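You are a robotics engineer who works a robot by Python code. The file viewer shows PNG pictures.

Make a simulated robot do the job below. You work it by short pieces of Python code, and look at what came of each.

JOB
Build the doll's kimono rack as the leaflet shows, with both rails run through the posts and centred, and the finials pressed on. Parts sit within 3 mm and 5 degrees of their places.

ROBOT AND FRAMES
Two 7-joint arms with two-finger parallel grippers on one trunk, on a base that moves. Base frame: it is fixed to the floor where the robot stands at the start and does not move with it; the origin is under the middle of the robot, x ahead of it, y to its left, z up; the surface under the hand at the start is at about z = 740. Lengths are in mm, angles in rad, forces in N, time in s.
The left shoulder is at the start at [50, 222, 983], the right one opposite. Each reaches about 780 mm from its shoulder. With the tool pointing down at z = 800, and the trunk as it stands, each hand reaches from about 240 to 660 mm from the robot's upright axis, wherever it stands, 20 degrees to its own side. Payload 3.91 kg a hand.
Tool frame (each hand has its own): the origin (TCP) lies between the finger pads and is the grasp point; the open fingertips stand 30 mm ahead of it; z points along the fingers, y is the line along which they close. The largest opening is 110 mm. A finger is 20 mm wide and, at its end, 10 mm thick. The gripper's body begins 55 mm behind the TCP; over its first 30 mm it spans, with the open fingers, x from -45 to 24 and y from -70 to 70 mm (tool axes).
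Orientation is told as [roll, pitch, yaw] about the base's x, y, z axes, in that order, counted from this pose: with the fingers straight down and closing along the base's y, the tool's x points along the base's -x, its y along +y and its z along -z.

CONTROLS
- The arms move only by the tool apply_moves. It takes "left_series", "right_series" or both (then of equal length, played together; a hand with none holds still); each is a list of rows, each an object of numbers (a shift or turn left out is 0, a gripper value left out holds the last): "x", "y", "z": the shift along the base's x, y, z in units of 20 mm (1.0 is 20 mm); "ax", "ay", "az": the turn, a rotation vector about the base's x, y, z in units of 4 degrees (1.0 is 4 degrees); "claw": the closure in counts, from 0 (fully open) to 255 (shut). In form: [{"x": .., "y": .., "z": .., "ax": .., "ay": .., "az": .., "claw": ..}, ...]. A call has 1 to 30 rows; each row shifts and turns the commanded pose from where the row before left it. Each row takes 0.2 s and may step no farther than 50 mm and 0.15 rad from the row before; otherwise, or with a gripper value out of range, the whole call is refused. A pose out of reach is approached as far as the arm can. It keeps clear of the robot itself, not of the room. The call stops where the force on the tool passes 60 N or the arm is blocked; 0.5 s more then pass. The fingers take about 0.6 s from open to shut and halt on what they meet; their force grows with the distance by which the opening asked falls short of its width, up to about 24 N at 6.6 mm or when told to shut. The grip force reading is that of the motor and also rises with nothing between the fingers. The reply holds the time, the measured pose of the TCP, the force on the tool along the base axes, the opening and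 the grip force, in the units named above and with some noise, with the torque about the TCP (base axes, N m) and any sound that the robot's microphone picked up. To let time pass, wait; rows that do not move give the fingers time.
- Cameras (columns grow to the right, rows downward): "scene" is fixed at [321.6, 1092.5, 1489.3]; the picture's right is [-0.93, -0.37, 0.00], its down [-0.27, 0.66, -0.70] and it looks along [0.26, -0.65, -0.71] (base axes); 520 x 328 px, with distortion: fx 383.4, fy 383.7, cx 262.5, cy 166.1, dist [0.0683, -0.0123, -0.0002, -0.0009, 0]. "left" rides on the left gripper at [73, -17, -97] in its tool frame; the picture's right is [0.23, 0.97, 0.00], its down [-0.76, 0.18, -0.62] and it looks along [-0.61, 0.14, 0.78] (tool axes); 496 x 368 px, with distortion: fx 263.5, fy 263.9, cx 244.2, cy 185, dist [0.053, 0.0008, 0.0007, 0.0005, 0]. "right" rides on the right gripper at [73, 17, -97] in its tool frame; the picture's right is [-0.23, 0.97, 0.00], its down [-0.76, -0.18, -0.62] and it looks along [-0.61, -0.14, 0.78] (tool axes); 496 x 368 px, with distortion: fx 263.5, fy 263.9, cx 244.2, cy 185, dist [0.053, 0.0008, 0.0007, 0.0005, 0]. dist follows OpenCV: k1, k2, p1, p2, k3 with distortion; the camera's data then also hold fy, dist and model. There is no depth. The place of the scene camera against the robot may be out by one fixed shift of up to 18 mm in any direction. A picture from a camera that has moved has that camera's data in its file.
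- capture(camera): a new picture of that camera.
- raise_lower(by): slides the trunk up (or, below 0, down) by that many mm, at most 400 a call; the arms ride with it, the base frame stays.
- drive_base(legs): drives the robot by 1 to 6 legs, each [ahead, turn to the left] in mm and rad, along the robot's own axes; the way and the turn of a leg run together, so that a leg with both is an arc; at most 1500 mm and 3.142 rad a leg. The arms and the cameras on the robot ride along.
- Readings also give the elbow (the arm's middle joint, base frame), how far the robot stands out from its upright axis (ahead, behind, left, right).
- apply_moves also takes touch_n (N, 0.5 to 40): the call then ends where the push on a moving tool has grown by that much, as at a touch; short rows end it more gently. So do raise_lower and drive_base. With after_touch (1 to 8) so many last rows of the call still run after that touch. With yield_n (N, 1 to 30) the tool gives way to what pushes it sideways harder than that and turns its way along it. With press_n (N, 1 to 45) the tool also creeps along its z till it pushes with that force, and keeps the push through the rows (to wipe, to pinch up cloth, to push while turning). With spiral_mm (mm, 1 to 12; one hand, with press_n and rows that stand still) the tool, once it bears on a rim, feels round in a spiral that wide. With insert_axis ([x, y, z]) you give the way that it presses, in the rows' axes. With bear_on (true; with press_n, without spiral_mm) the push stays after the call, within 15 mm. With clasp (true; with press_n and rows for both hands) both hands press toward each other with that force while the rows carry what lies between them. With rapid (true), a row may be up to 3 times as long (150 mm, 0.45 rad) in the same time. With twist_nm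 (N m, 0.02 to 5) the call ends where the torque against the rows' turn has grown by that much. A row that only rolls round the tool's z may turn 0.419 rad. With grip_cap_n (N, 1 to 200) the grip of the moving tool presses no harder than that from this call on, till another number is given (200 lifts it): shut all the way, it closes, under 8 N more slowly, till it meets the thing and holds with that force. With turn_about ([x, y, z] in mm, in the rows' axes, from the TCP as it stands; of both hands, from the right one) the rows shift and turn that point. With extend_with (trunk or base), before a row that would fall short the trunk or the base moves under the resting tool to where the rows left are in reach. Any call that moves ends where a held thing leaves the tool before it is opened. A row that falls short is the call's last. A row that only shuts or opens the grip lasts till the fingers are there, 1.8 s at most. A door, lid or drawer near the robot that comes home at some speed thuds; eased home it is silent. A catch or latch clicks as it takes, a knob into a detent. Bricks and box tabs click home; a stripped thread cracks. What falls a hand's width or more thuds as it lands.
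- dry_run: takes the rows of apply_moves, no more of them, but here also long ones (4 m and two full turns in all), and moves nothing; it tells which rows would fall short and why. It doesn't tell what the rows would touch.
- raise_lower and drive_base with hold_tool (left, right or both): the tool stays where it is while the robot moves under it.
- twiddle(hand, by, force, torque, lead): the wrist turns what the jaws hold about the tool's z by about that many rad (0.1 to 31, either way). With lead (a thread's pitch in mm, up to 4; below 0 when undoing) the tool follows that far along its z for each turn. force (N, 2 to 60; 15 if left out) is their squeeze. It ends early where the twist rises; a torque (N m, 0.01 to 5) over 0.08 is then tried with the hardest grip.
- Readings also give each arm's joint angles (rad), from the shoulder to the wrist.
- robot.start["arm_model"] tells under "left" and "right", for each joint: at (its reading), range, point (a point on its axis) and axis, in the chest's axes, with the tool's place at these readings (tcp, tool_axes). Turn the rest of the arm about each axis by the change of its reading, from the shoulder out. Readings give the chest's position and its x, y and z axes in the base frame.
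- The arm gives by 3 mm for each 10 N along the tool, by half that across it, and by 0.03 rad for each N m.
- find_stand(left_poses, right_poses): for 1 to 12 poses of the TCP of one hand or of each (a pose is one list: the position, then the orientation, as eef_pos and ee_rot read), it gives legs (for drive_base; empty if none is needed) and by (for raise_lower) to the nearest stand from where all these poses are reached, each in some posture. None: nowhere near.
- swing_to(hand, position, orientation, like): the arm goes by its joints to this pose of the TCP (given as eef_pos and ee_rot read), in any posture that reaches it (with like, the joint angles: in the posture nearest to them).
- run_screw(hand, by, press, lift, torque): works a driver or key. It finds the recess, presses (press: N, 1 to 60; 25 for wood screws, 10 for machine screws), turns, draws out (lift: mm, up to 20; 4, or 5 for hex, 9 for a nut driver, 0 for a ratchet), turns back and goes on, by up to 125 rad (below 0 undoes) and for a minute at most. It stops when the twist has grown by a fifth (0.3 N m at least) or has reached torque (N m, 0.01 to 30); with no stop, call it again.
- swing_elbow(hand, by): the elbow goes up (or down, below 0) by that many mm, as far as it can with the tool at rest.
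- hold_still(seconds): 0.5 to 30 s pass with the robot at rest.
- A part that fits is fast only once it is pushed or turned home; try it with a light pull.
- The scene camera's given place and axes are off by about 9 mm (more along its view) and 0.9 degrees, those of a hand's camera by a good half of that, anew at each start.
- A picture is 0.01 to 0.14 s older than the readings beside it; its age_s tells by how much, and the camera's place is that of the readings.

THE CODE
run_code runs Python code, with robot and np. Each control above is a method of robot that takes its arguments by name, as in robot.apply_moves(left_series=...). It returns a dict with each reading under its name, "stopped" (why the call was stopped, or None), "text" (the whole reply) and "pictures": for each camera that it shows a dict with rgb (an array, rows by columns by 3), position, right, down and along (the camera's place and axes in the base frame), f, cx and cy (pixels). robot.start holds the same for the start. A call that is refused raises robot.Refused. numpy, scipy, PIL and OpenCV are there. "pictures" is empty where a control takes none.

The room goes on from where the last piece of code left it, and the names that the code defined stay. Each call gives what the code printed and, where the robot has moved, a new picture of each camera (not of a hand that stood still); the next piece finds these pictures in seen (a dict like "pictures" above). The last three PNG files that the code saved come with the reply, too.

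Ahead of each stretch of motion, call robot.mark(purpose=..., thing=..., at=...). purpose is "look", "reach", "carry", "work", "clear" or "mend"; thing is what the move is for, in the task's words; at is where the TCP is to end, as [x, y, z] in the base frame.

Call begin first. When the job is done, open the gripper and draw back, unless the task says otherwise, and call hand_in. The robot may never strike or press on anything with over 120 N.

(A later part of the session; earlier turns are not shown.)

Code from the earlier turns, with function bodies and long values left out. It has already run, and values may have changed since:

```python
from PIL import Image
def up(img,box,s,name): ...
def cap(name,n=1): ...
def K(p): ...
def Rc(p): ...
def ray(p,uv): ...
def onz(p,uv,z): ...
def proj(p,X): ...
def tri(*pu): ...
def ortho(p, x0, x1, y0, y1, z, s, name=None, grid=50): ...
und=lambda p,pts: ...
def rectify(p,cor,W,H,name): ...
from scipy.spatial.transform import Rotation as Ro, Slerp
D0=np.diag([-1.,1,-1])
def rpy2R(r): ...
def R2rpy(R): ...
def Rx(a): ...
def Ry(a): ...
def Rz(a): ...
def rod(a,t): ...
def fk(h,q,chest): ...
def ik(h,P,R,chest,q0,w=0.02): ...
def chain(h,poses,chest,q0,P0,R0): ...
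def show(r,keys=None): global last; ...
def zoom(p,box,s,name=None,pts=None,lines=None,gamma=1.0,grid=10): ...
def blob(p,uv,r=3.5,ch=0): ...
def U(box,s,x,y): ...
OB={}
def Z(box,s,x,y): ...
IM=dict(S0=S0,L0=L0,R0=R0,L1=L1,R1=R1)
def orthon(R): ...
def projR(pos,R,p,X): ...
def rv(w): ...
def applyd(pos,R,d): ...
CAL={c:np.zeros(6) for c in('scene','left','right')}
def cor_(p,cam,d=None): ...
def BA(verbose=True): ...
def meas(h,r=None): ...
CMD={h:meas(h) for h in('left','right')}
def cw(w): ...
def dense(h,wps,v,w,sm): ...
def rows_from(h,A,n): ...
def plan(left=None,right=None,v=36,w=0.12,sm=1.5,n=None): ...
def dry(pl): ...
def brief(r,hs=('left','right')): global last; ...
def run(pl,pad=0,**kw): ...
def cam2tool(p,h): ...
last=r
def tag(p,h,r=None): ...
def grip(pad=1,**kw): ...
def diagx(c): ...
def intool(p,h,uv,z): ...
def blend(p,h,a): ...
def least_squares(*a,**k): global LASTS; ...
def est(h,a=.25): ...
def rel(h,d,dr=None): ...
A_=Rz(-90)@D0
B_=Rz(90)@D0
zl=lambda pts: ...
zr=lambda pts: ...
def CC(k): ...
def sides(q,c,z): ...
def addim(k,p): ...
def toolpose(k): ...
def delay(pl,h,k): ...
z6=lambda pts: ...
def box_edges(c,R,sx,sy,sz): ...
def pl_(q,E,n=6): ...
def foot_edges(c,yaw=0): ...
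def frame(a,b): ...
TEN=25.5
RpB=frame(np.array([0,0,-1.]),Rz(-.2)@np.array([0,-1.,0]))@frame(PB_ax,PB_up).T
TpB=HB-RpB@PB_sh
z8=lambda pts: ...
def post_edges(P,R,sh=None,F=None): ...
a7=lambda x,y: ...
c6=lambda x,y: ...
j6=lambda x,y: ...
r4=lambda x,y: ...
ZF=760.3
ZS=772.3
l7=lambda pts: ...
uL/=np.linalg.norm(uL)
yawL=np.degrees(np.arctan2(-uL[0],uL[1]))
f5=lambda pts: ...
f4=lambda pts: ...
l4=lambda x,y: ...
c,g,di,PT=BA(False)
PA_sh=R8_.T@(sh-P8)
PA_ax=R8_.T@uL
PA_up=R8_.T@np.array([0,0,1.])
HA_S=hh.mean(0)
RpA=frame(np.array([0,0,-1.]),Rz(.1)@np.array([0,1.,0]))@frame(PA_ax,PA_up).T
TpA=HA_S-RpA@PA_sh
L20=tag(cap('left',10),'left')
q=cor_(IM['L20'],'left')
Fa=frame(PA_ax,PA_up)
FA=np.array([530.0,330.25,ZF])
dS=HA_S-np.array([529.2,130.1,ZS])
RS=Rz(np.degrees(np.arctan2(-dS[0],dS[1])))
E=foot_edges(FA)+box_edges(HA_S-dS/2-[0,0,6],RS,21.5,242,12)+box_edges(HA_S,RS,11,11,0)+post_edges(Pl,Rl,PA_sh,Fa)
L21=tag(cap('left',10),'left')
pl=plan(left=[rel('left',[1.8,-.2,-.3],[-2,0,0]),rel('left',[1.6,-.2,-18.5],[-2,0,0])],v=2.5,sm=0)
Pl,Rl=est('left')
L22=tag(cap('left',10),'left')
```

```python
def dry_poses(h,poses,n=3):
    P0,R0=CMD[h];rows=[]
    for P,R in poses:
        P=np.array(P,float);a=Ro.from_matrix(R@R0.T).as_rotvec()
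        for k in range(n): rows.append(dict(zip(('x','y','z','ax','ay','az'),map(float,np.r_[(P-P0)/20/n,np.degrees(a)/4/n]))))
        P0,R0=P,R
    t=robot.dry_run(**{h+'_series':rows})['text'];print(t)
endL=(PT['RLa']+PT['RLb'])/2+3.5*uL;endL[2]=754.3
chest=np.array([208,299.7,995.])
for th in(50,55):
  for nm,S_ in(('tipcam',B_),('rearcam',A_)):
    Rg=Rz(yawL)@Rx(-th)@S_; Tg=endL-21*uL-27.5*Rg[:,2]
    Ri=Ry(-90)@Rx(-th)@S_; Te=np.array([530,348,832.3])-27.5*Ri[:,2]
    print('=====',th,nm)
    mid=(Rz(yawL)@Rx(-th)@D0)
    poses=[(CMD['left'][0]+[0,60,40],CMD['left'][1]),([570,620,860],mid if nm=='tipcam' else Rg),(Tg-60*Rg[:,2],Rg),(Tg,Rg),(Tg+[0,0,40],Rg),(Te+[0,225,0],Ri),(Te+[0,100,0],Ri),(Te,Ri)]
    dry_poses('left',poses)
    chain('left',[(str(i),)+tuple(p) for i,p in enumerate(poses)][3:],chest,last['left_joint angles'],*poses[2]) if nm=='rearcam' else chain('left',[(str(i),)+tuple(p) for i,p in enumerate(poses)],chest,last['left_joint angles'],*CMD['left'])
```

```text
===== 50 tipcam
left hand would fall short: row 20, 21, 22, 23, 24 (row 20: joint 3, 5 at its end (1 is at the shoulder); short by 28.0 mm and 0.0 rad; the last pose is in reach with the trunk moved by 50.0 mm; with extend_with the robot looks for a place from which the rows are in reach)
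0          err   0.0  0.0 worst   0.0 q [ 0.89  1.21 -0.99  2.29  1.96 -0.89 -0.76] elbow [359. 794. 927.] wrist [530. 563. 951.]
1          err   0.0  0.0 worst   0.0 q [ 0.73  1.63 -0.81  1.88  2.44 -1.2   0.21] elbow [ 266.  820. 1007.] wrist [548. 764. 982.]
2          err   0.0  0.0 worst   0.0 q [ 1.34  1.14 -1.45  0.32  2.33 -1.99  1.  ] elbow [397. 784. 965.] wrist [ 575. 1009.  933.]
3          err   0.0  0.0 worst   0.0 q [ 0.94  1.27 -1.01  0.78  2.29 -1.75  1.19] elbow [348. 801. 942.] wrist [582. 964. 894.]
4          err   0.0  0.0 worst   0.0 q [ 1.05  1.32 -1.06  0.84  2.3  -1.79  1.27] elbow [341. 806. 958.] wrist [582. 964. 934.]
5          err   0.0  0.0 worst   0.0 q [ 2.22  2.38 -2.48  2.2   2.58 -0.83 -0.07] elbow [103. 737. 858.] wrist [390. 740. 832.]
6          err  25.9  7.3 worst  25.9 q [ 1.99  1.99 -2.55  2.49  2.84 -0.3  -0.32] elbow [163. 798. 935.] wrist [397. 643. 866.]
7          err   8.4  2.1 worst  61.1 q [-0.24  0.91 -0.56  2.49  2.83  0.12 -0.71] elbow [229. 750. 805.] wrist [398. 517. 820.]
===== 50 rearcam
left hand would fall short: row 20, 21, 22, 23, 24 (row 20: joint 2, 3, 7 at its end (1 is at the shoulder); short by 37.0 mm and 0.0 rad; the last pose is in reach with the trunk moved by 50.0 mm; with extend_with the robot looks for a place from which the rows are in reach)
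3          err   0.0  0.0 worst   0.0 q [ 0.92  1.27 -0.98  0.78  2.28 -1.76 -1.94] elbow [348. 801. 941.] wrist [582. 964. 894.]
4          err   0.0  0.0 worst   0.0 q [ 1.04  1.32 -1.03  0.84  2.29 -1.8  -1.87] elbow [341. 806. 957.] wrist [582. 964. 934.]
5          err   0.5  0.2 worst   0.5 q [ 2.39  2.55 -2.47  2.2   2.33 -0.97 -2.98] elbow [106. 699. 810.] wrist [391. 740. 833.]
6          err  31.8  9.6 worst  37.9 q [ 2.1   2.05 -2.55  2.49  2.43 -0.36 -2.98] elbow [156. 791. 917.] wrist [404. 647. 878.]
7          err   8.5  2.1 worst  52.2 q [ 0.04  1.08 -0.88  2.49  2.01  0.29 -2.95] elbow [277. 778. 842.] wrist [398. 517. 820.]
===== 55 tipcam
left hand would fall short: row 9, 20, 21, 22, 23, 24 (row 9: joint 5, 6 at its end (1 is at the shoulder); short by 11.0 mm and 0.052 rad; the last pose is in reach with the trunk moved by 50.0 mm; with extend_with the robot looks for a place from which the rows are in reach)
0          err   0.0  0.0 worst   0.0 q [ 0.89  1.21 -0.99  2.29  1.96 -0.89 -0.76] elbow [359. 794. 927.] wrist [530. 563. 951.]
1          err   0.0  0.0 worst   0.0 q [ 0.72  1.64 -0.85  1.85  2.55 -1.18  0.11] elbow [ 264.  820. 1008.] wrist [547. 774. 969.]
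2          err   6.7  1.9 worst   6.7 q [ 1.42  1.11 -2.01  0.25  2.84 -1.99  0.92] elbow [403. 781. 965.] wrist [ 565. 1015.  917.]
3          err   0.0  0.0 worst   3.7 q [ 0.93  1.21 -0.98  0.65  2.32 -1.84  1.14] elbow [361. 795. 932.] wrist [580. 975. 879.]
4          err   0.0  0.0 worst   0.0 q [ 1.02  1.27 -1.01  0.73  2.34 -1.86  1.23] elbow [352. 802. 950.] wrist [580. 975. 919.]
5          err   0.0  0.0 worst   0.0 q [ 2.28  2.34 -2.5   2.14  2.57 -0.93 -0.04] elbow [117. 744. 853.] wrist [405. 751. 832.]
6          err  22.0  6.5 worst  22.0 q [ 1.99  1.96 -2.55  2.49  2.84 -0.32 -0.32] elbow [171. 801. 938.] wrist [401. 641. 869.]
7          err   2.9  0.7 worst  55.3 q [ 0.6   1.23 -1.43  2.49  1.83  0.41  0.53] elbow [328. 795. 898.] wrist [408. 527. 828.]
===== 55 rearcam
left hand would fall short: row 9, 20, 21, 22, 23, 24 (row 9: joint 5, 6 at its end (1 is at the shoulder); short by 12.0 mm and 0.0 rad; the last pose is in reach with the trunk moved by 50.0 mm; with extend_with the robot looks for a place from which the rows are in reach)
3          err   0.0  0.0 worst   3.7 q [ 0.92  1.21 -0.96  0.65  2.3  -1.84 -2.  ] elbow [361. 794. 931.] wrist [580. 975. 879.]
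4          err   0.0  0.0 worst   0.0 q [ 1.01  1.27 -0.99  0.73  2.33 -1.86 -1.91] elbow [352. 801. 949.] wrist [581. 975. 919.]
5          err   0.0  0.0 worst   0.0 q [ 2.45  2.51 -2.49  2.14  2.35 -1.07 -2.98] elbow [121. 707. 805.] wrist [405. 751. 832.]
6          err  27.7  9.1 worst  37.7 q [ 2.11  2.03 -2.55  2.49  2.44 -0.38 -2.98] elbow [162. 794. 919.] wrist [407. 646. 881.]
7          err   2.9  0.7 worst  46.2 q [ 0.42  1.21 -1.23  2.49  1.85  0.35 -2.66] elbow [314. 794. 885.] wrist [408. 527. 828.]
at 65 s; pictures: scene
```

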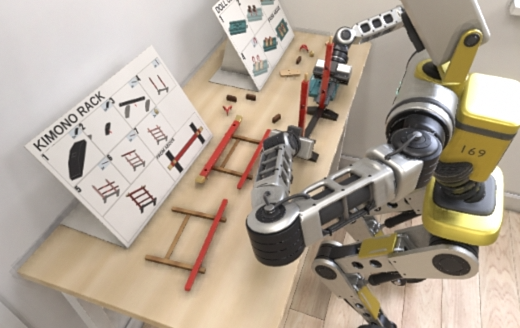

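```python
th=50
Rg=Rz(yawL)@Rx(-th)@B_; Tg=endL-21*uL-27.5*Rg[:,2]; Ri=Ry(-90)@Rx(-th)@B_; Te=np.array([530,348,832.3])-27.5*Ri[:,2]
RgR2=Rz(3.8)@Rx(-th)@B_; TgR2=np.array([630.9,505.3,754.3])-27.5*RgR2[:,2]
for dz in(115,150,190,230):
    chest=np.array([208,299.7,995.+dz]);print('==== dz',dz)
    poses=[('up_start',Te+[0,235,80],Ri),('up_mid',Te+[0,100,80],Ri),('up_end',Te+[0,0,80],Ri),('railR',TgR2,RgR2),('lo_start',Te+[0,235,0],Ri),('lo_mid',Te+[0,100,0],Ri),('lo_end',Te,Ri),
           ('top',[741,409,780],A_),('topput',[530,230,1020],A_)]
    chain('left',poses,chest,[1.05,1.32,-1.06,0.84,2.3,-1.79,1.27],Tg+[0,0,40+dz],Rg)
    chain('right',[('holdup',TpB+[0,0,113],RpB),('holdlo',TpB+[0,0,33],RpB),('fin1',[543,-217,775],D0),('fin2',[660,-215,775],D0),('finA',[530,330,1030],D0),('finB',[530,130,1030],D0)],chest,last['right_joint angles'],TpB+[0,0,dz],RpB)
```

```text
2.09  2.39 -0.99 -0.  ] elbow [106. 701. 926.] wrist [390. 750. 912.]
up_mid     err  36.2 10.7 worst  52.8 q [ 1.91  1.97 -2.55  2.49  2.84 -0.26 -0.37] elbow [ 166.  801. 1060.] wrist [390. 641. 972.]
up_end     err   0.0  0.0 worst  63.5 q [ 0.89  1.13 -1.9   2.44  1.81  0.71  0.48] elbow [ 365.  783. 1015.] wrist [390. 515. 912.]
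railR      err   0.0  0.0 worst   0.0 q [ 0.68  1.06 -1.08  1.55  2.1  -0.98  1.65] elbow [367. 773. 991.] wrist [620. 672. 894.]
lo_start   err   0.0  0.0 worst   0.0 q [-0.48  0.24  0.63  1.86  2.03 -1.37  0.01] elbow [141. 604. 848.] wrist [390. 750. 832.]
lo_mid     err   0.0  0.0 worst   0.0 q [-0.61  0.14  0.26  2.12  1.84 -1.01 -0.02] elbow [106. 569. 858.] wrist [390. 615. 832.]
lo_end     err   0.0  0.0 worst   0.0 q [-0.58  0.31 -0.21  2.18  1.76 -0.53 -0.06] elbow [119. 610. 861.] wrist [390. 515. 832.]
top        err   0.0  0.0 worst   0.0 q [ 1.26  0.34 -1.52  1.13  1.33 -1.4  -0.76] elbow [ 532.  601. 1023.] wrist [741. 409. 970.]
topput     err   0.0  0.0 worst   0.0 q [ 1.99  0.05 -1.64  1.73  1.98 -1.47  0.07] elbow [ 531.  518. 1231.] wrist [ 530.  230. 1210.]
holdup     err   0.0  0.0 worst   0.0 q [ 0.45  1.41 -0.7   2.17  2.19 -0.94 -1.22] elbow [ 299. -214. 1061.] wrist [ 529.  -44. 1024.]
holdlo     err   0.0  0.0 worst   0.0 q [-0.02  1.05 -0.28  2.04  1.86 -1.13 -1.24] elbow [ 274. -178.  957.] wrist [529. -44. 944.]
fin1       err   0.0  0.0 worst   0.0 q [-0.2   1.36 -0.07  1.61  1.34 -1.31  0.06] elbow [ 265. -213. 1043.] wrist [ 543. -217.  965.]
fin2       err   0.0  0.0 worst   0.0 q [ 0.92  1.12 -1.07  1.12  1.37 -1.36 -0.05] elbow [ 380. -182. 1028.] wrist [ 660. -215.  965.]
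finA       err   0.0  0.0 worst   0.0 q [ 2.03  0.19 -1.64  1.84  2.01 -1.47  1.61] elbow [ 524.   42. 1240.] wrist [ 530.  330. 1220.]
finB       err   0.0  0.0 worst   0.0 q [ 2.12  0.89 -1.76  2.21  1.99 -1.57  1.29] elbow [ 432. -142. 1213.] wrist [ 530.  130. 1220.]
==== dz 150
up_start   err  20.5  5.0 worst  20.5 q [ 2.02  2.2  -2.55  2.08  2.84 -0.78 -0.43] elbow [ 115.  769. 1058.] wrist [381. 756. 946.]
up_mid     err  48.5 14.7 worst  48.5 q [ 1.85  1.92 -2.55  2.46  2.84 -0.24 -0.4 ] elbow [ 174.  805. 1103.] wrist [389. 644. 997.]
up_end     err   0.0  0.0 worst  64.2 q [ 0.61  1.1  -1.67  2.33  1.65  0.64  0.56] elbow [ 343.  779. 1019.] wrist [390. 515. 912.]
railR      err   0.0  0.0 worst   0.0 q [ 0.55  0.96 -0.94  1.45  2.01 -1.02  1.6 ] elbow [363. 757. 995.] wrist [620. 672. 894.]
lo_start   err   0.0  0.0 worst   0.0 q [-0.46  0.24  0.58  1.74  2.03 -1.38 -0.11] elbow [146. 604. 881.] wrist [390. 750. 832.]
lo_mid     err   0.0  0.0 worst   0.0 q [-0.59  0.14  0.23  1.99  1.89 -1.03 -0.15] elbow [111. 567. 889.] wrist [390. 615. 832.]
lo_end     err   0.0  0.0 worst   0.0 q [-0.57  0.23 -0.18  2.04  1.85 -0.62 -0.23] elbow [117. 587. 890.] wrist [390. 515. 832.]
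top        err   0.0  0.0 worst   0.0 q [ 1.17  0.3  -1.47  1.06  1.24 -1.37 -0.8 ] elbow [ 526.  591. 1034.] wrist [741. 409. 970.]
topput     err   0.0  0.0 worst   0.0 q [ 1.91  0.05 -1.66  1.76  1.89 -1.44  0.1 ] elbow [ 540.  517. 1242.] wrist [ 530.  230. 1210.]
holdup     err   0.0  0.0 worst   0.0 q [ 0.34  1.35 -0.67  2.12  2.13 -0.92 -1.27] elbow [ 299. -210. 1076.] wrist [ 529.  -44. 1024.]
holdlo     err   0.0  0.0 worst   0.0 q [-0.03  1.   -0.33  1.96  1.82 -1.11 -1.32] elbow [ 271. -169.  978.] wrist [529. -44. 944.]
fin1       err   0.0  0.0 worst   0.0 q [-0.09  1.29 -0.21  1.54  1.28 -1.27  0.03] elbow [ 269. -207. 1056.] wrist [ 543. -217.  965.]
fin2       err   0.0  0.0 worst   0.0 q [ 0.83  1.05 -1.    1.04  1.32 -1.31 -0.08] elbow [ 385. -172. 1043.] wrist [ 660. -215.  965.]
finA       err   0.0  0.0 worst   0.0 q [ 1.94  0.18 -1.67  1.88  1.91 -1.44  1.65] elbow [ 535.   43. 1251.] wrist [ 530.  330. 1220.]
finB       err   0.0  0.0 worst   0.0 q [ 2.02  0.9  -1.77  2.26  1.88 -1.52  1.32] elbow [ 440. -144. 1228.] wrist [ 530.  130. 1220.]
==== dz 190
up_start   err  39.6  9.9 worst  39.6 q [ 1.95  2.15 -2.55  2.06  2.84 -0.75 -0.47] elbow [ 121.  777. 1113.] wrist [376. 760. 979.]
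up_mid     err  62.6 19.5 worst  62.6 q [ 1.8   1.86 -2.55  2.42  2.84 -0.23 -0.42] elbow [ 191.  811. 1152.] wrist [ 393.  649. 1025.]
up_end     err   0.0  0.0 worst  71.0 q [ 0.42  1.04 -1.53  2.19  1.46  0.6   0.69] elbow [ 326.  769. 1033.] wrist [390. 515. 912.]
railR      err   0.0  0.0 worst   0.0 q [ 0.42  0.83 -0.76  1.32  1.88 -1.1   1.53] elbow [357. 732. 997.] wrist [620. 672. 894.]
lo_start   err   0.0  0.0 worst   0.0 q [-0.43  0.25  0.53  1.58  2.04 -1.4  -0.24] elbow [155. 605. 918.] wrist [390. 750. 832.]
lo_mid     err   0.0  0.0 worst   0.0 q [-0.55  0.13  0.21  1.83  1.94 -1.06 -0.29] elbow [121. 564. 923.] wrist [390. 615. 832.]
lo_end     err   0.0  0.0 worst   0.0 q [-0.55  0.16 -0.15  1.88  1.93 -0.71 -0.39] elbow [121. 567. 924.] wrist [390. 515. 832.]
top        err   0.0  0.0 worst   0.0 q [ 1.07  0.24 -1.4   0.94  1.15 -1.32 -0.87] elbow [ 518.  575. 1048.] wrist [741. 409. 970.]
topput     err   0.0  0.0 worst   0.0 q [ 1.8   0.04 -1.69  1.78  1.77 -1.42  0.14] elbow [ 549.  515. 1250.] wrist [ 530.  230. 1210.]
holdup     err   0.0  0.0 worst   0.0 q [ 0.23  1.26 -0.65  2.05  2.06 -0.91 -1.33] elbow [ 297. -203. 1090.] wrist [ 529.  -44. 1024.]
holdlo     err   0.0  0.0 worst   0.0 q [-0.04  0.93 -0.38  1.86  1.79 -1.1  -1.42] elbow [ 269. -157. 1001.] wrist [529. -44. 944.]
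fin1       err   0.0  0.0 worst   0.0 q [ 0.07  1.27 -0.48  1.45  1.29 -1.15  0.02] elbow [ 283. -204. 1089.] wrist [ 543. -217.  965.]
fin2       err   0.0  0.0 worst   0.0 q [ 0.77  0.96 -0.96  0.91  1.28 -1.25 -0.14] elbow [ 394. -158. 1062.] wrist [ 660. -215.  965.]
finA       err   0.0  0.0 worst   0.0 q [ 1.83  0.18 -1.69  1.9   1.79 -1.42  1.69] elbow [ 545.   44. 1259.] wrist [ 530.  330. 1220.]
finB       err   0.0  0.0 worst   0.0 q [ 1.89  0.91 -1.78  2.29  1.75 -1.48  1.35] elbow [ 447. -146. 1243.] wrist [ 530.  130. 1220.]
==== dz 230
up_start   err  58.4 15.2 worst  58.4 q [ 1.88  2.09 -2.55  2.04  2.84 -0.7  -0.5 ] elbow [ 131.  785. 1167.] wrist [ 375.  762. 1014.]
up_mid     err  75.9 24.6 worst  75.9 q [ 1.75  1.77 -2.55  2.37  2.84 -0.2  -0.42] elbow [ 213.  816. 1200.] wrist [ 399.  651. 1053.]
up_end     err   0.0  0.0 worst  79.8 q [ 0.29  0.97 -1.44  2.04  1.26  0.6   0.84] elbow [ 313.  757. 1049.] wrist [390. 515. 912.]
railR      err  24.0 17.1 worst  24.0 q [ 1.33  0.78 -2.55  1.5   1.03  0.42  2.98] elbow [ 467.  724. 1158.] wrist [550. 640. 894.]
lo_start   err   0.0  0.0 worst   8.5 q [ 0.22  1.19 -1.43  1.41  0.66  1.18  1.71] elbow [ 289.  791. 1100.] wrist [390. 750. 832.]
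lo_mid     err   0.0  0.0 worst   0.0 q [ 0.07  1.01 -1.23  1.66  0.67  0.81  1.47] elbow [ 277.  764. 1052.] wrist [390. 615. 832.]
lo_end     err   0.0  0.0 worst   0.0 q [ 0.02  0.78 -1.16  1.71  0.72  0.59  1.26] elbow [ 271.  717. 1000.] wrist [390. 515. 832.]
top        err   0.0  0.0 worst   0.0 q [ 1.15  0.17 -1.75  0.77 -1.7   1.11  2.24] elbow [ 528.  553. 1101.] wrist [741. 409. 970.]
topput     err  18.6  7.2 worst  18.6 q [ 1.03 -0.02 -1.13  1.74 -2.07  1.99  2.98] elbow [ 517.  499. 1078.] wrist [ 551.  240. 1200.]
holdup     err   0.0  0.0 worst   0.0 q [ 0.16  1.17 -0.65  1.96  1.99 -0.92 -1.4 ] elbow [ 294. -192. 1103.] wrist [ 529.  -44. 1024.]
holdlo     err   0.0  0.0 worst   0.0 q [-0.04  0.86 -0.42  1.74  1.76 -1.1  -1.53] elbow [ 269. -142. 1023.] wrist [529. -44. 944.]
fin1       err   0.0  0.0 worst   0.0 q [ 0.09  1.15 -0.5   1.33  1.22 -1.12 -0.03] elbow [ 288. -190. 1097.] wrist [ 543. -217.  965.]
fin2       err   0.0  0.0 worst   0.0 q [ 0.73  0.85 -0.88  0.73  1.21 -1.19 -0.23] elbow [ 407. -135. 1078.] wrist [ 660. -215.  965.]
finA       err   0.0  0.0 worst   0.0 q [ 1.71  0.17 -1.71  1.91  1.66 -1.42  1.72] elbow [ 552.   45. 1263.] wrist [ 530.  330. 1220.]
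finB       err   0.0  0.0 worst   0.0 q [ 1.74  0.91 -1.78  2.3   1.6  -1.45  1.37] elbow [ 453. -146. 1254.] wrist [ 530.  130. 1220.]
at 65 s; pictures: none, as the robot has not moved
```

```python
robot.mark(purpose='clear',thing='second post',at=[531,385,828])
r=grip(left=cw(34),pad=0)
L23=tag(cap('left',10),'left')
P0,R0=CMD['left']
Tpre=Tg+np.array([0,4,50])
pl=plan(left=[(P0-48*R0[:,2],R0),([560,600,855],Rz(4)@Rx(-52)@D0),(Tpre,Rg,cw(30))],sm=1.2)
if dry(pl):
    robot.mark(purpose='reach',thing='first rail',at=[float(x) for x in Tg])
    r=run(pl,pad=1)
    L24=tag(cap('left',10),'left');addim('L24',L24);q=cor_(IM['L24'],'left');S24=cap('scene',16);R24=tag(cap('right',8),'right')
    zoom(L23,(150,40,330,260),5,'a.png',gamma=.7)
    ortho(q,590,670,620,840,757.6,6,'b.png',grid=10)
    zoom(S24,(270,20,360,170),8,'c.png')
```

```text
t 65.6 stopped: None chest z 995.3
  left pos [530.8 347.1 802.5] err [0.  0.  0.1] roterr(mrad) [0. 0. 0.] F [0.5, -0.1, -0.5] T [0.01, -0.01, 0.0] w 34.1 0.0
    q [1.522, 1.047, -1.855, 2.283, 1.871, -0.456, -0.656] elbow [432.1, 764.0, 976.8]
  >> left_mean force: [-0.29, 0.04, 0.07]
  >> right_mean force: [0.27, -0.01, 0.12]
  >> left joints allow a turn about the tool's z of: [2.443, -4.538]
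31 rows: every row is in reach
t 72.9 stopped: None chest z 1000.4
  left pos [604.2 823.3 821. ] err [ 0.33 -0.33 -0.98] roterr(mrad) [-2.  1.  1.] F [0.0, -0.3, 0.8] T [-0.03, -0.02, 0.01] w 31.0 0.0
    q [1.421, 1.374, -1.616, 0.836, 2.487, -1.745, 1.204] elbow [348.6, 807.2, 988.4]
  >> left joints allow a turn about the tool's z of: [4.189, -1.745]
at 73 s; pictures: scene, left, a.png, b.png, c.png
```

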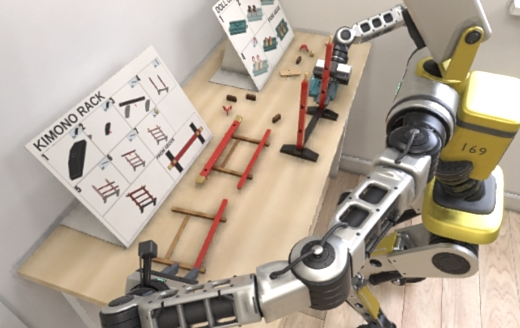

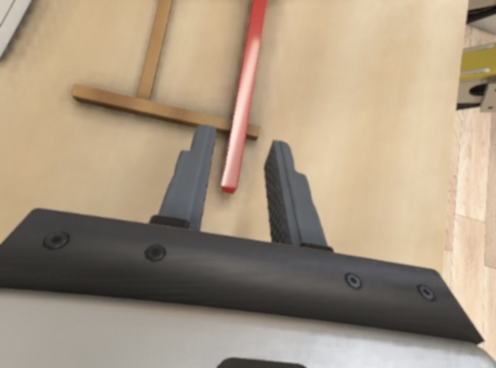

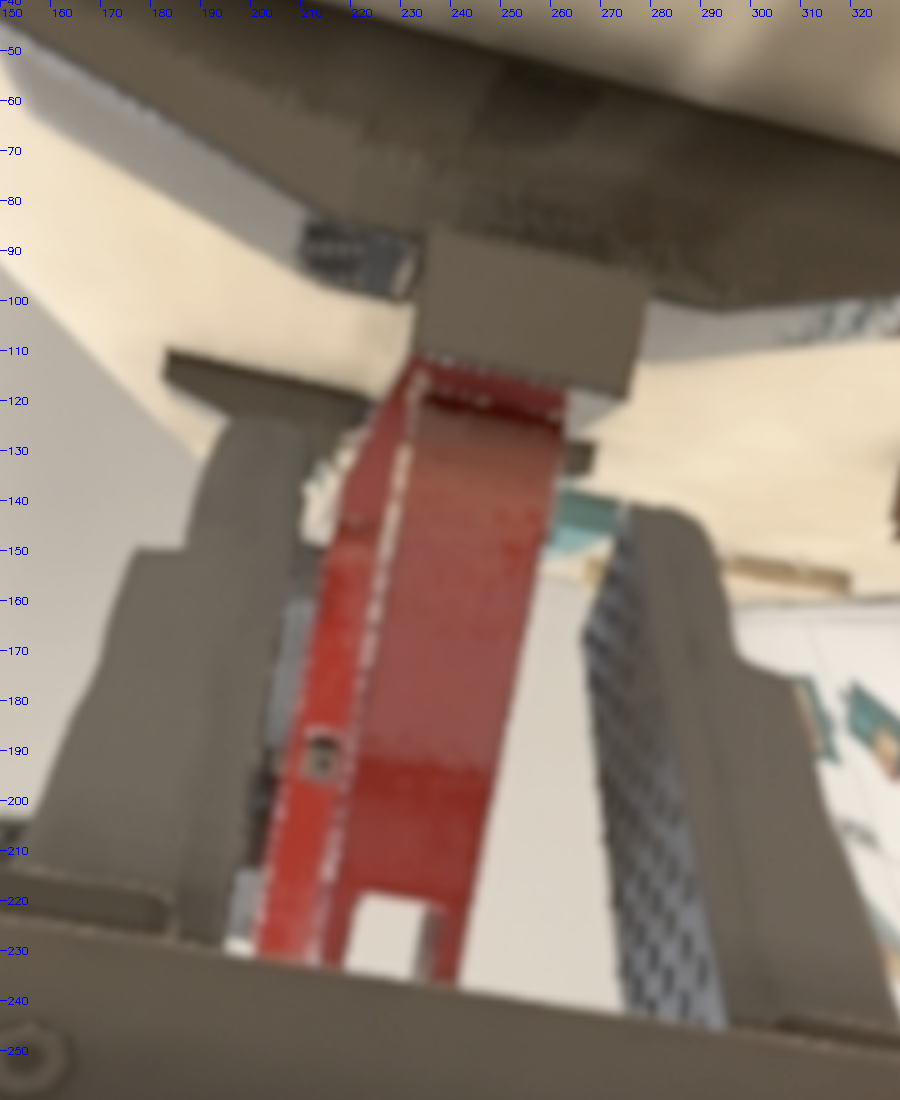

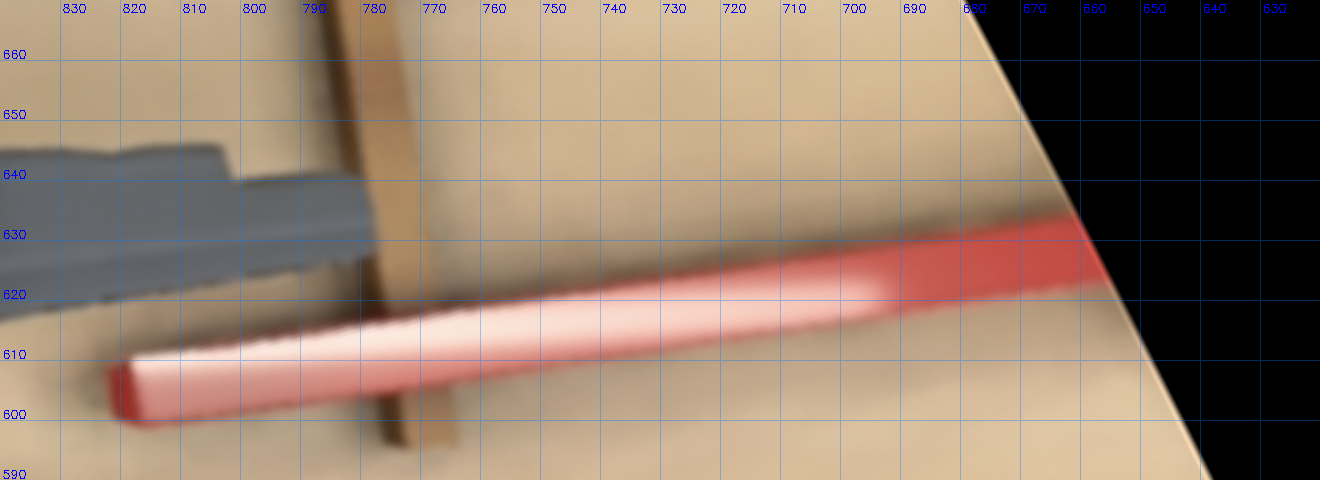

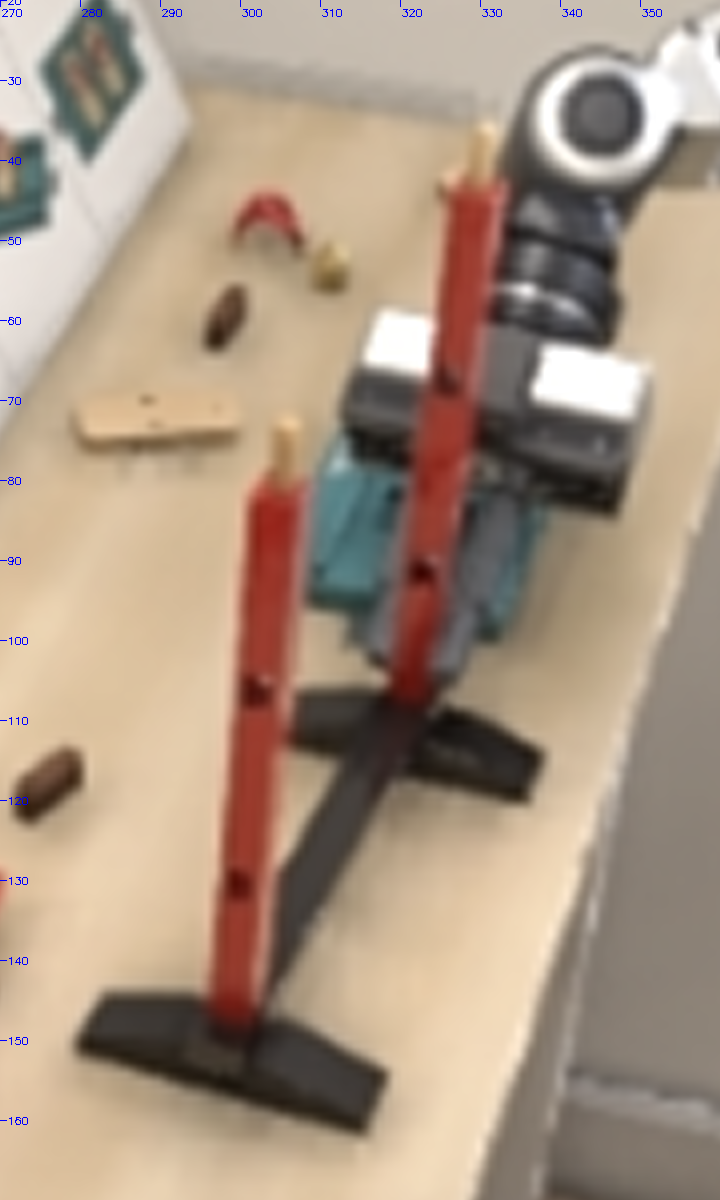

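```python
CMD['right']=est('right')
Tg2=Tg+np.array([0,.6,.2])
pl=plan(left=[(Tg2+[0,1,15],Rg,cw(26)),(Tg2,Rg,None,10)],v=18)
r=run(pl,pad=1)
P,R=est('left');print(P-Tg,Ro.from_matrix(R@Rg.T).as_rotvec()*1000)
L25=tag(cap('left',10),'left');addim('L25',L25)
r=grip(left=255)
L26=tag(cap('left',10),'left');addim('L26',L26)
a=zoom(L25,(180,0,310,240),5);b=zoom(L26,(180,0,310,240),5)
Image.fromarray(np.hstack([a,b])).save('a.png')
```

```text
t 74.5 stopped: None chest z 1000.4
  left pos [603.4 820.9 772.8] err [-0.47  0.67  0.62] roterr(mrad) [-1. -0.  2.] F [0.6, 0.3, -0.8] T [0.0, 0.03, 0.0] w 25.7 0.0
    q [1.279, 1.326, -1.632, 0.784, 2.56, -1.674, 1.093] elbow [357.4, 802.2, 971.3]
  >> left joints allow a turn about the tool's z of: [4.189, -1.92]
[ 0.57  1.31 -0.08] [-2.9   0.98  1.73]
t 75.3 stopped: None chest z 1000.4
  left pos [603.3 821.  772.7] err [-0.57  0.77  0.52] roterr(mrad) [-1. -0.  2.] F [0.2, -0.4, 0.1] T [0.02, -0.01, -0.03] w 11.0 23.3
    q [1.279, 1.328, -1.632, 0.784, 2.56, -1.674, 1.093] elbow [357.4, 802.2, 971.3]
  >> left_mean force: [-0.27, -0.19, -0.12]
  >> right_mean force: [0.04, -0.28, 0.32]
  >> left joints allow a turn about the tool's z of: [4.189, -1.92]
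at 75 s; pictures: scene, left, a.png
```

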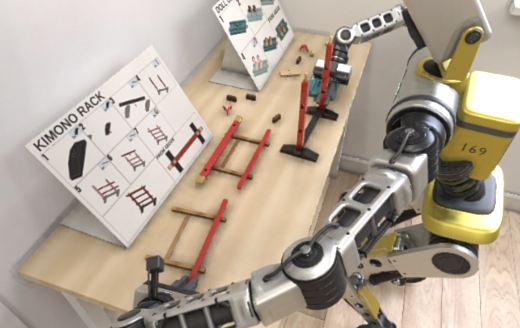

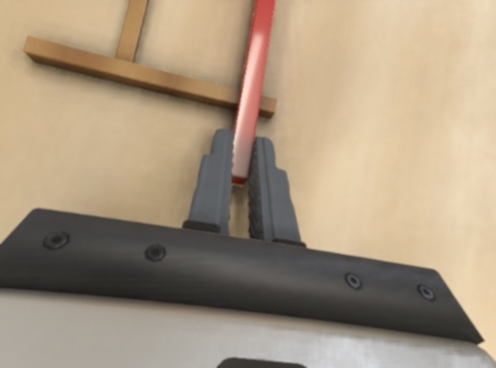

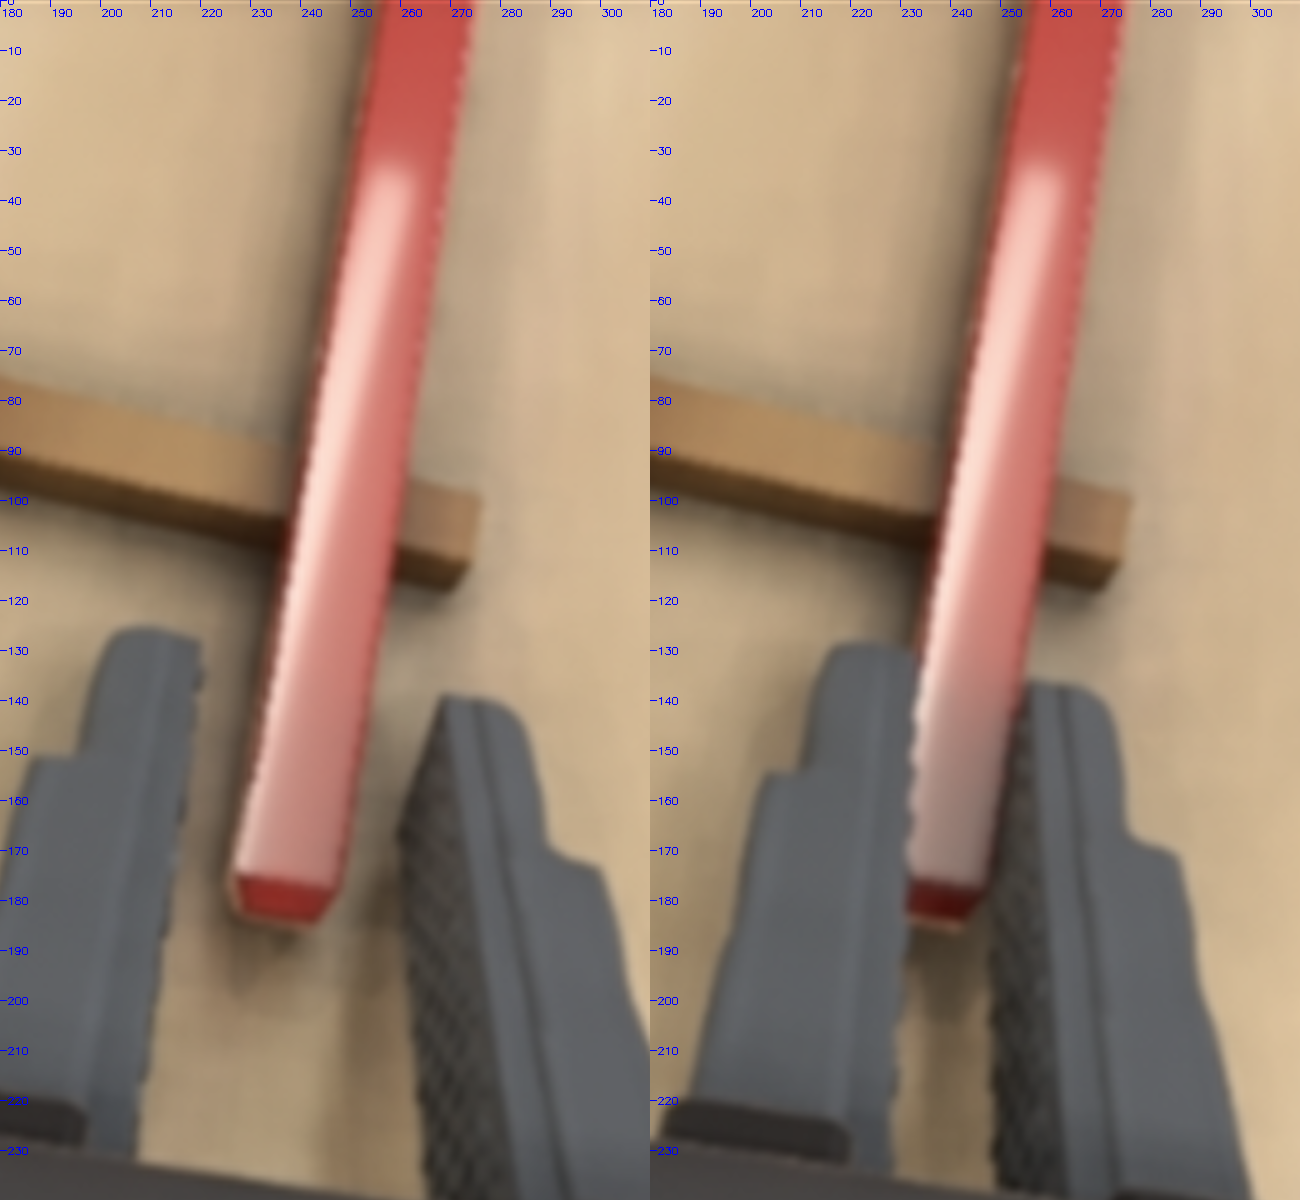

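```python
OB['L25']=dict(RLb=Z((180,0),5,234,873),RLa=Z((180,0),5,339,886))
OB['L20']=dict(AFb=Z((150,0),6.5,1281,376),AFd=Z((150,0),6.5,1462,238),BFd=Z((150,0),6.5,249,590))
del OB['L20']['BFd']
c,g,di,PT=BA(False); CAL.update(c);print(c,PT['RLa'],PT['RLb'],PT['PL1'],PT['Ta'],di['L25'],di['L20'])
P8,R8_=toolpose('L25'); endL=(PT['RLa']+PT['RLb'])/2+3.7*uL; endL[2]=754.1
RL_end=R8_.T@(endL-P8); RL_dir=R8_.T@(-uL); RL_up=R8_.T@np.array([0,0,1.]);print(RL_end,RL_dir*1000,RL_up*1000)
robot.mark(purpose='clear',thing='first post (to hold it higher up)',at=[530,112,972])
r=grip(right=cw(40),pad=0)
R27=tag(cap('right',8),'right')
robot.mark(purpose='carry',thing='first rail',at=[603,821,942])
r=robot.raise_lower(by=170)
for h in CMD: CMD[h]=(CMD[h][0]+[0,0,170],CMD[h][1])
brief(r)
R28=tag(cap('right',10),'right');L28=tag(cap('left',10),'left');S28=cap('scene',12)
zoom(R28,(140,0,330,250),5,'a.png',gamma=.8)
```

```text
{'scene': array([  0.6 ,   6.57, -16.45,  -0.6 , -11.64, -18.16]), 'left': array([ 1.28,  0.03, -7.25, -9.04,  4.1 , -4.63]), 'right': array([ 4.07, -0.47, -2.64, -2.23,  1.49,  3.18])} [598.78 815.25 757.06] [610.27 817.33 757.  ] [667.6  746.52 765.73] [639.25 197.97 740.63] [ 0.41 -0.01  0.01 -0.    0.25  0.04] [-0.2  -0.18 -0.02  0.13 -0.15 -0.13]
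[-13.18   0.15  12.08] [640.66   1.65 767.82] [ 767.82    1.64 -640.67]
t 75.9 stopped: None chest z 1000.4
  right pos [529.9 112.9 802.8] err [ 1.43 -0.2  -1.03] roterr(mrad) [-1. -1. -2.] F [-0.6, 0.7, -0.7] T [0.03, 0.01, -0.02] w 40.0 0.0
    q [1.241, 1.422, -1.546, 2.155, 2.306, -0.846, -1.311] elbow [308.3, -218.1, 980.1]
  >> left_mean force: [-0.09, -0.01, 0.23]
  >> right_mean force: [-0.15, 0.17, 0.28]
  >> right joints allow a turn about the tool's z of: [4.363, -1.745]
t 78.7 stopped: None chest z 1172.0
  left pos [603.4 820.5 941.5] err [-0.47  0.27 -0.68] roterr(mrad) [-2.  1.  2.] F [-0.2, 0.0, -0.6] T [0.02, -0.02, -0.02] w 11.0 24.1
    q [1.283, 1.325, -1.644, 0.78, 2.567, -1.67, 1.087] elbow [357.8, 802.2, 1144.0]
  right pos [528.9 112.4 973.6] err [ 0.43 -0.7  -0.23] roterr(mrad) [-1. -1. -2.] F [0.4, 0.9, -0.9] T [0.0, 0.03, -0.03] w 40.0 0.1
    q [1.199, 1.421, -1.506, 2.154, 2.297, -0.848, -1.309] elbow [309.5, -214.1, 1148.9]
at 79 s; pictures: scene, right, left, a.png
```

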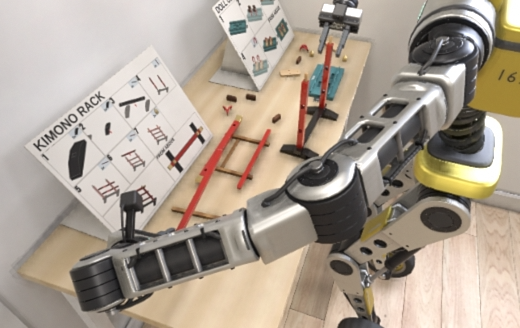

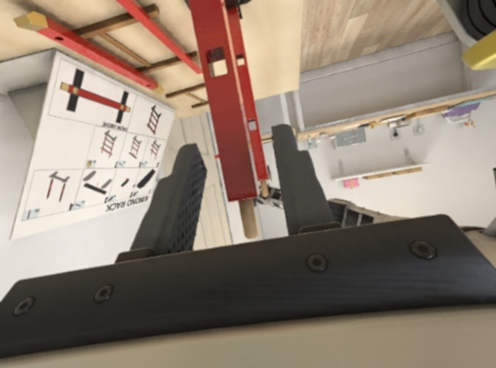

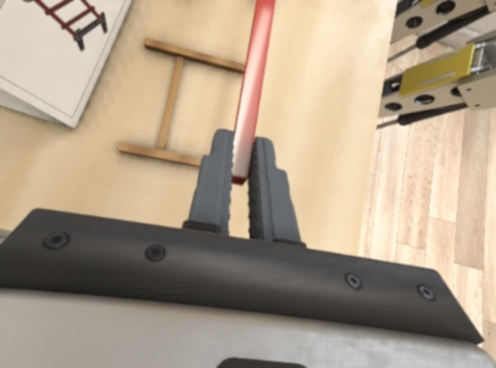

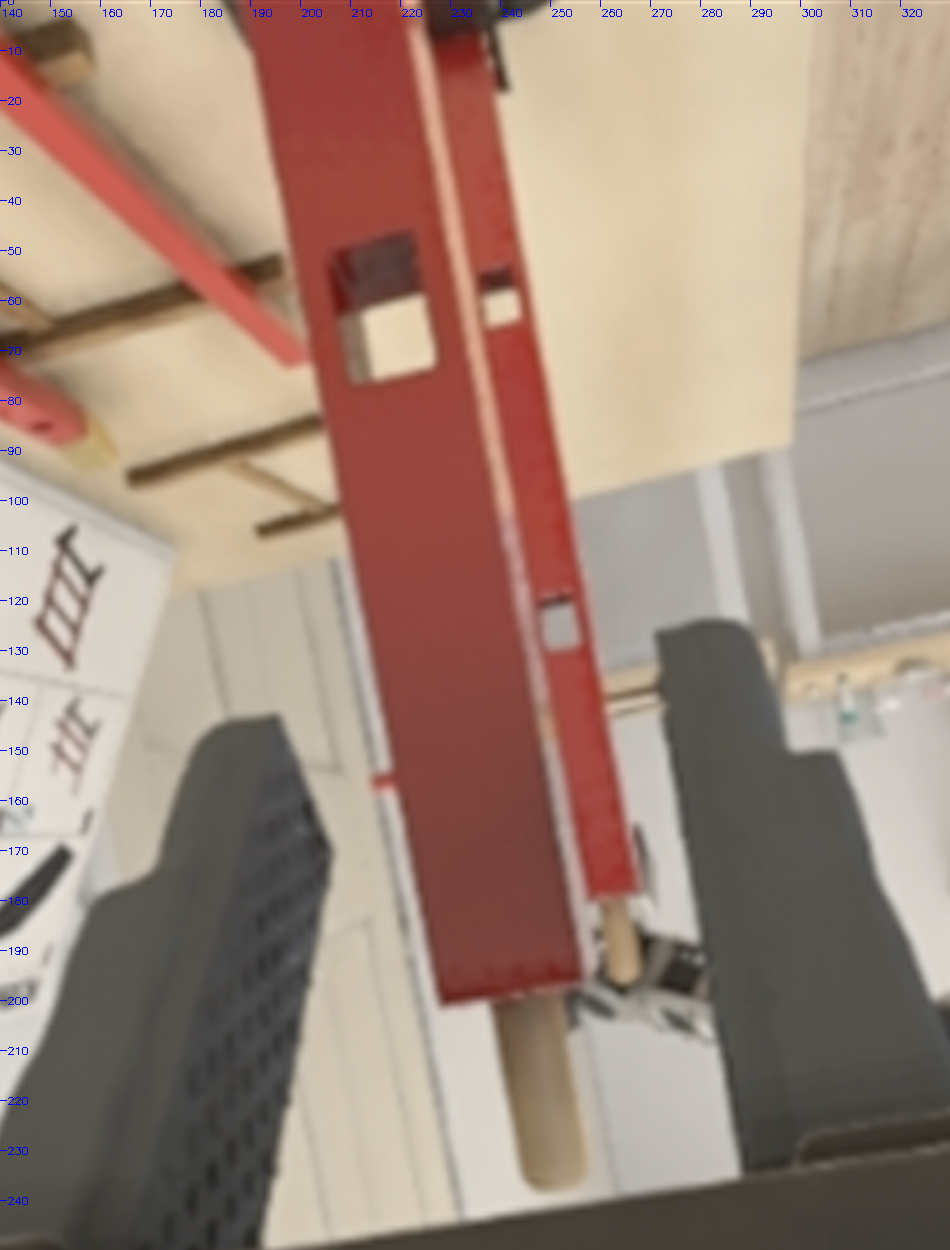

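```python
addim('R28',R28);q=cor_(IM['R28'],'right')
g5=lambda pts:[Z((140,0),5,*v) for v in pts]
def ony(p,uv,y): d=ray(p,uv); return p['position']+d*(y-p['position'][1])/d[1]
sB=g5([(326,252),(415,229),(438,369),(349,387)]);sAu=g5([(537,598),(574,591),(581,647),(545,653)]);sAl=g5([(477,272),(515,266),(523,321),(486,329)])
for nm,s,y in(('B up',sB,122.2),('A up',sAu,322.3),('A lo',sAl,322.3)):
    X=np.array([ony(q,u,y) for u in s]);print(nm,X.mean(0),np.linalg.norm(X-np.roll(X,1,0),axis=1))
print('B top',[ony(q,u,122.2) for u in g5([(440,1008),(583,986)])],'pin',[ony(q,u,130.2) for u in g5([(494,1005),(564,995),(554,1190)])])
print('A top',[ony(q,u,322.3) for u in g5([(589,900),(640,893)])],'pin',[ony(q,u,330.3) for u in g5([(620,902),(627,987)])])
print('B edges',[ony(q,u,122.2) for u in g5([(258,70),(409,45)])])
Pl,Rl=est('left');e=Pl+Rl@RL_end;d=Rl@RL_dir;print('rail',e,e+250*d)
Fr=frame(RL_dir,RL_up)
def rail_edges(P,R,L=250): 
    W=R@Fr;e=P+R@RL_end
    return box_edges(e+W[:,0]*L/2,W,L-7.4,8,12)+box_edges(e+W[:,0]*L,W,0,4,8)+box_edges(e,W,0,4,8)
qs=cor_(S28,'scene')
a=zoom(R28,(190,130,250,190),12,lines=pl_(q,rail_edges(Pl,Rl)));b=zoom(S28,(160,115,250,245),720/130*1.0,lines=pl_(qs,rail_edges(Pl,Rl)))
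Image.fromarray(np.hstack([a,b[:720]])).save('a.png')
im=zoom(R28,(0,40,190,250),7,grid=0);Image.fromarray(im[::-1,::-1]).save('b.png')
```

```text
B up [528.06 122.2  913.16] [12.95  9.11 13.28  9.12]
A up [530.58 322.3  912.83] [13.67  9.38 13.81  9.12]
A lo [530.37 322.3  833.5 ] [13.5   9.41 12.93  9.27]
B top [array([535.81, 122.2 , 982.23]), array([520.84, 122.2 , 982.55])] pin [array([531.6 , 130.2 , 983.75]), array([523.87, 130.2 , 983.99]), array([ 528.94,  130.2 , 1004.77])]
A top [array([536.03, 322.3 , 982.27]), array([523.06, 322.3 , 982.88])] pin [array([528.93, 330.3 , 984.57]), array([ 531.19,  330.3 , 1006.59])]
B edges [array([535.6 , 122.2 , 888.75]), array([520.63, 122.2 , 890.32])]
rail [603.51 820.37 923.66] [640.68 573.15 923.4 ]
at 79 s; pictures: a.png, b.png
```

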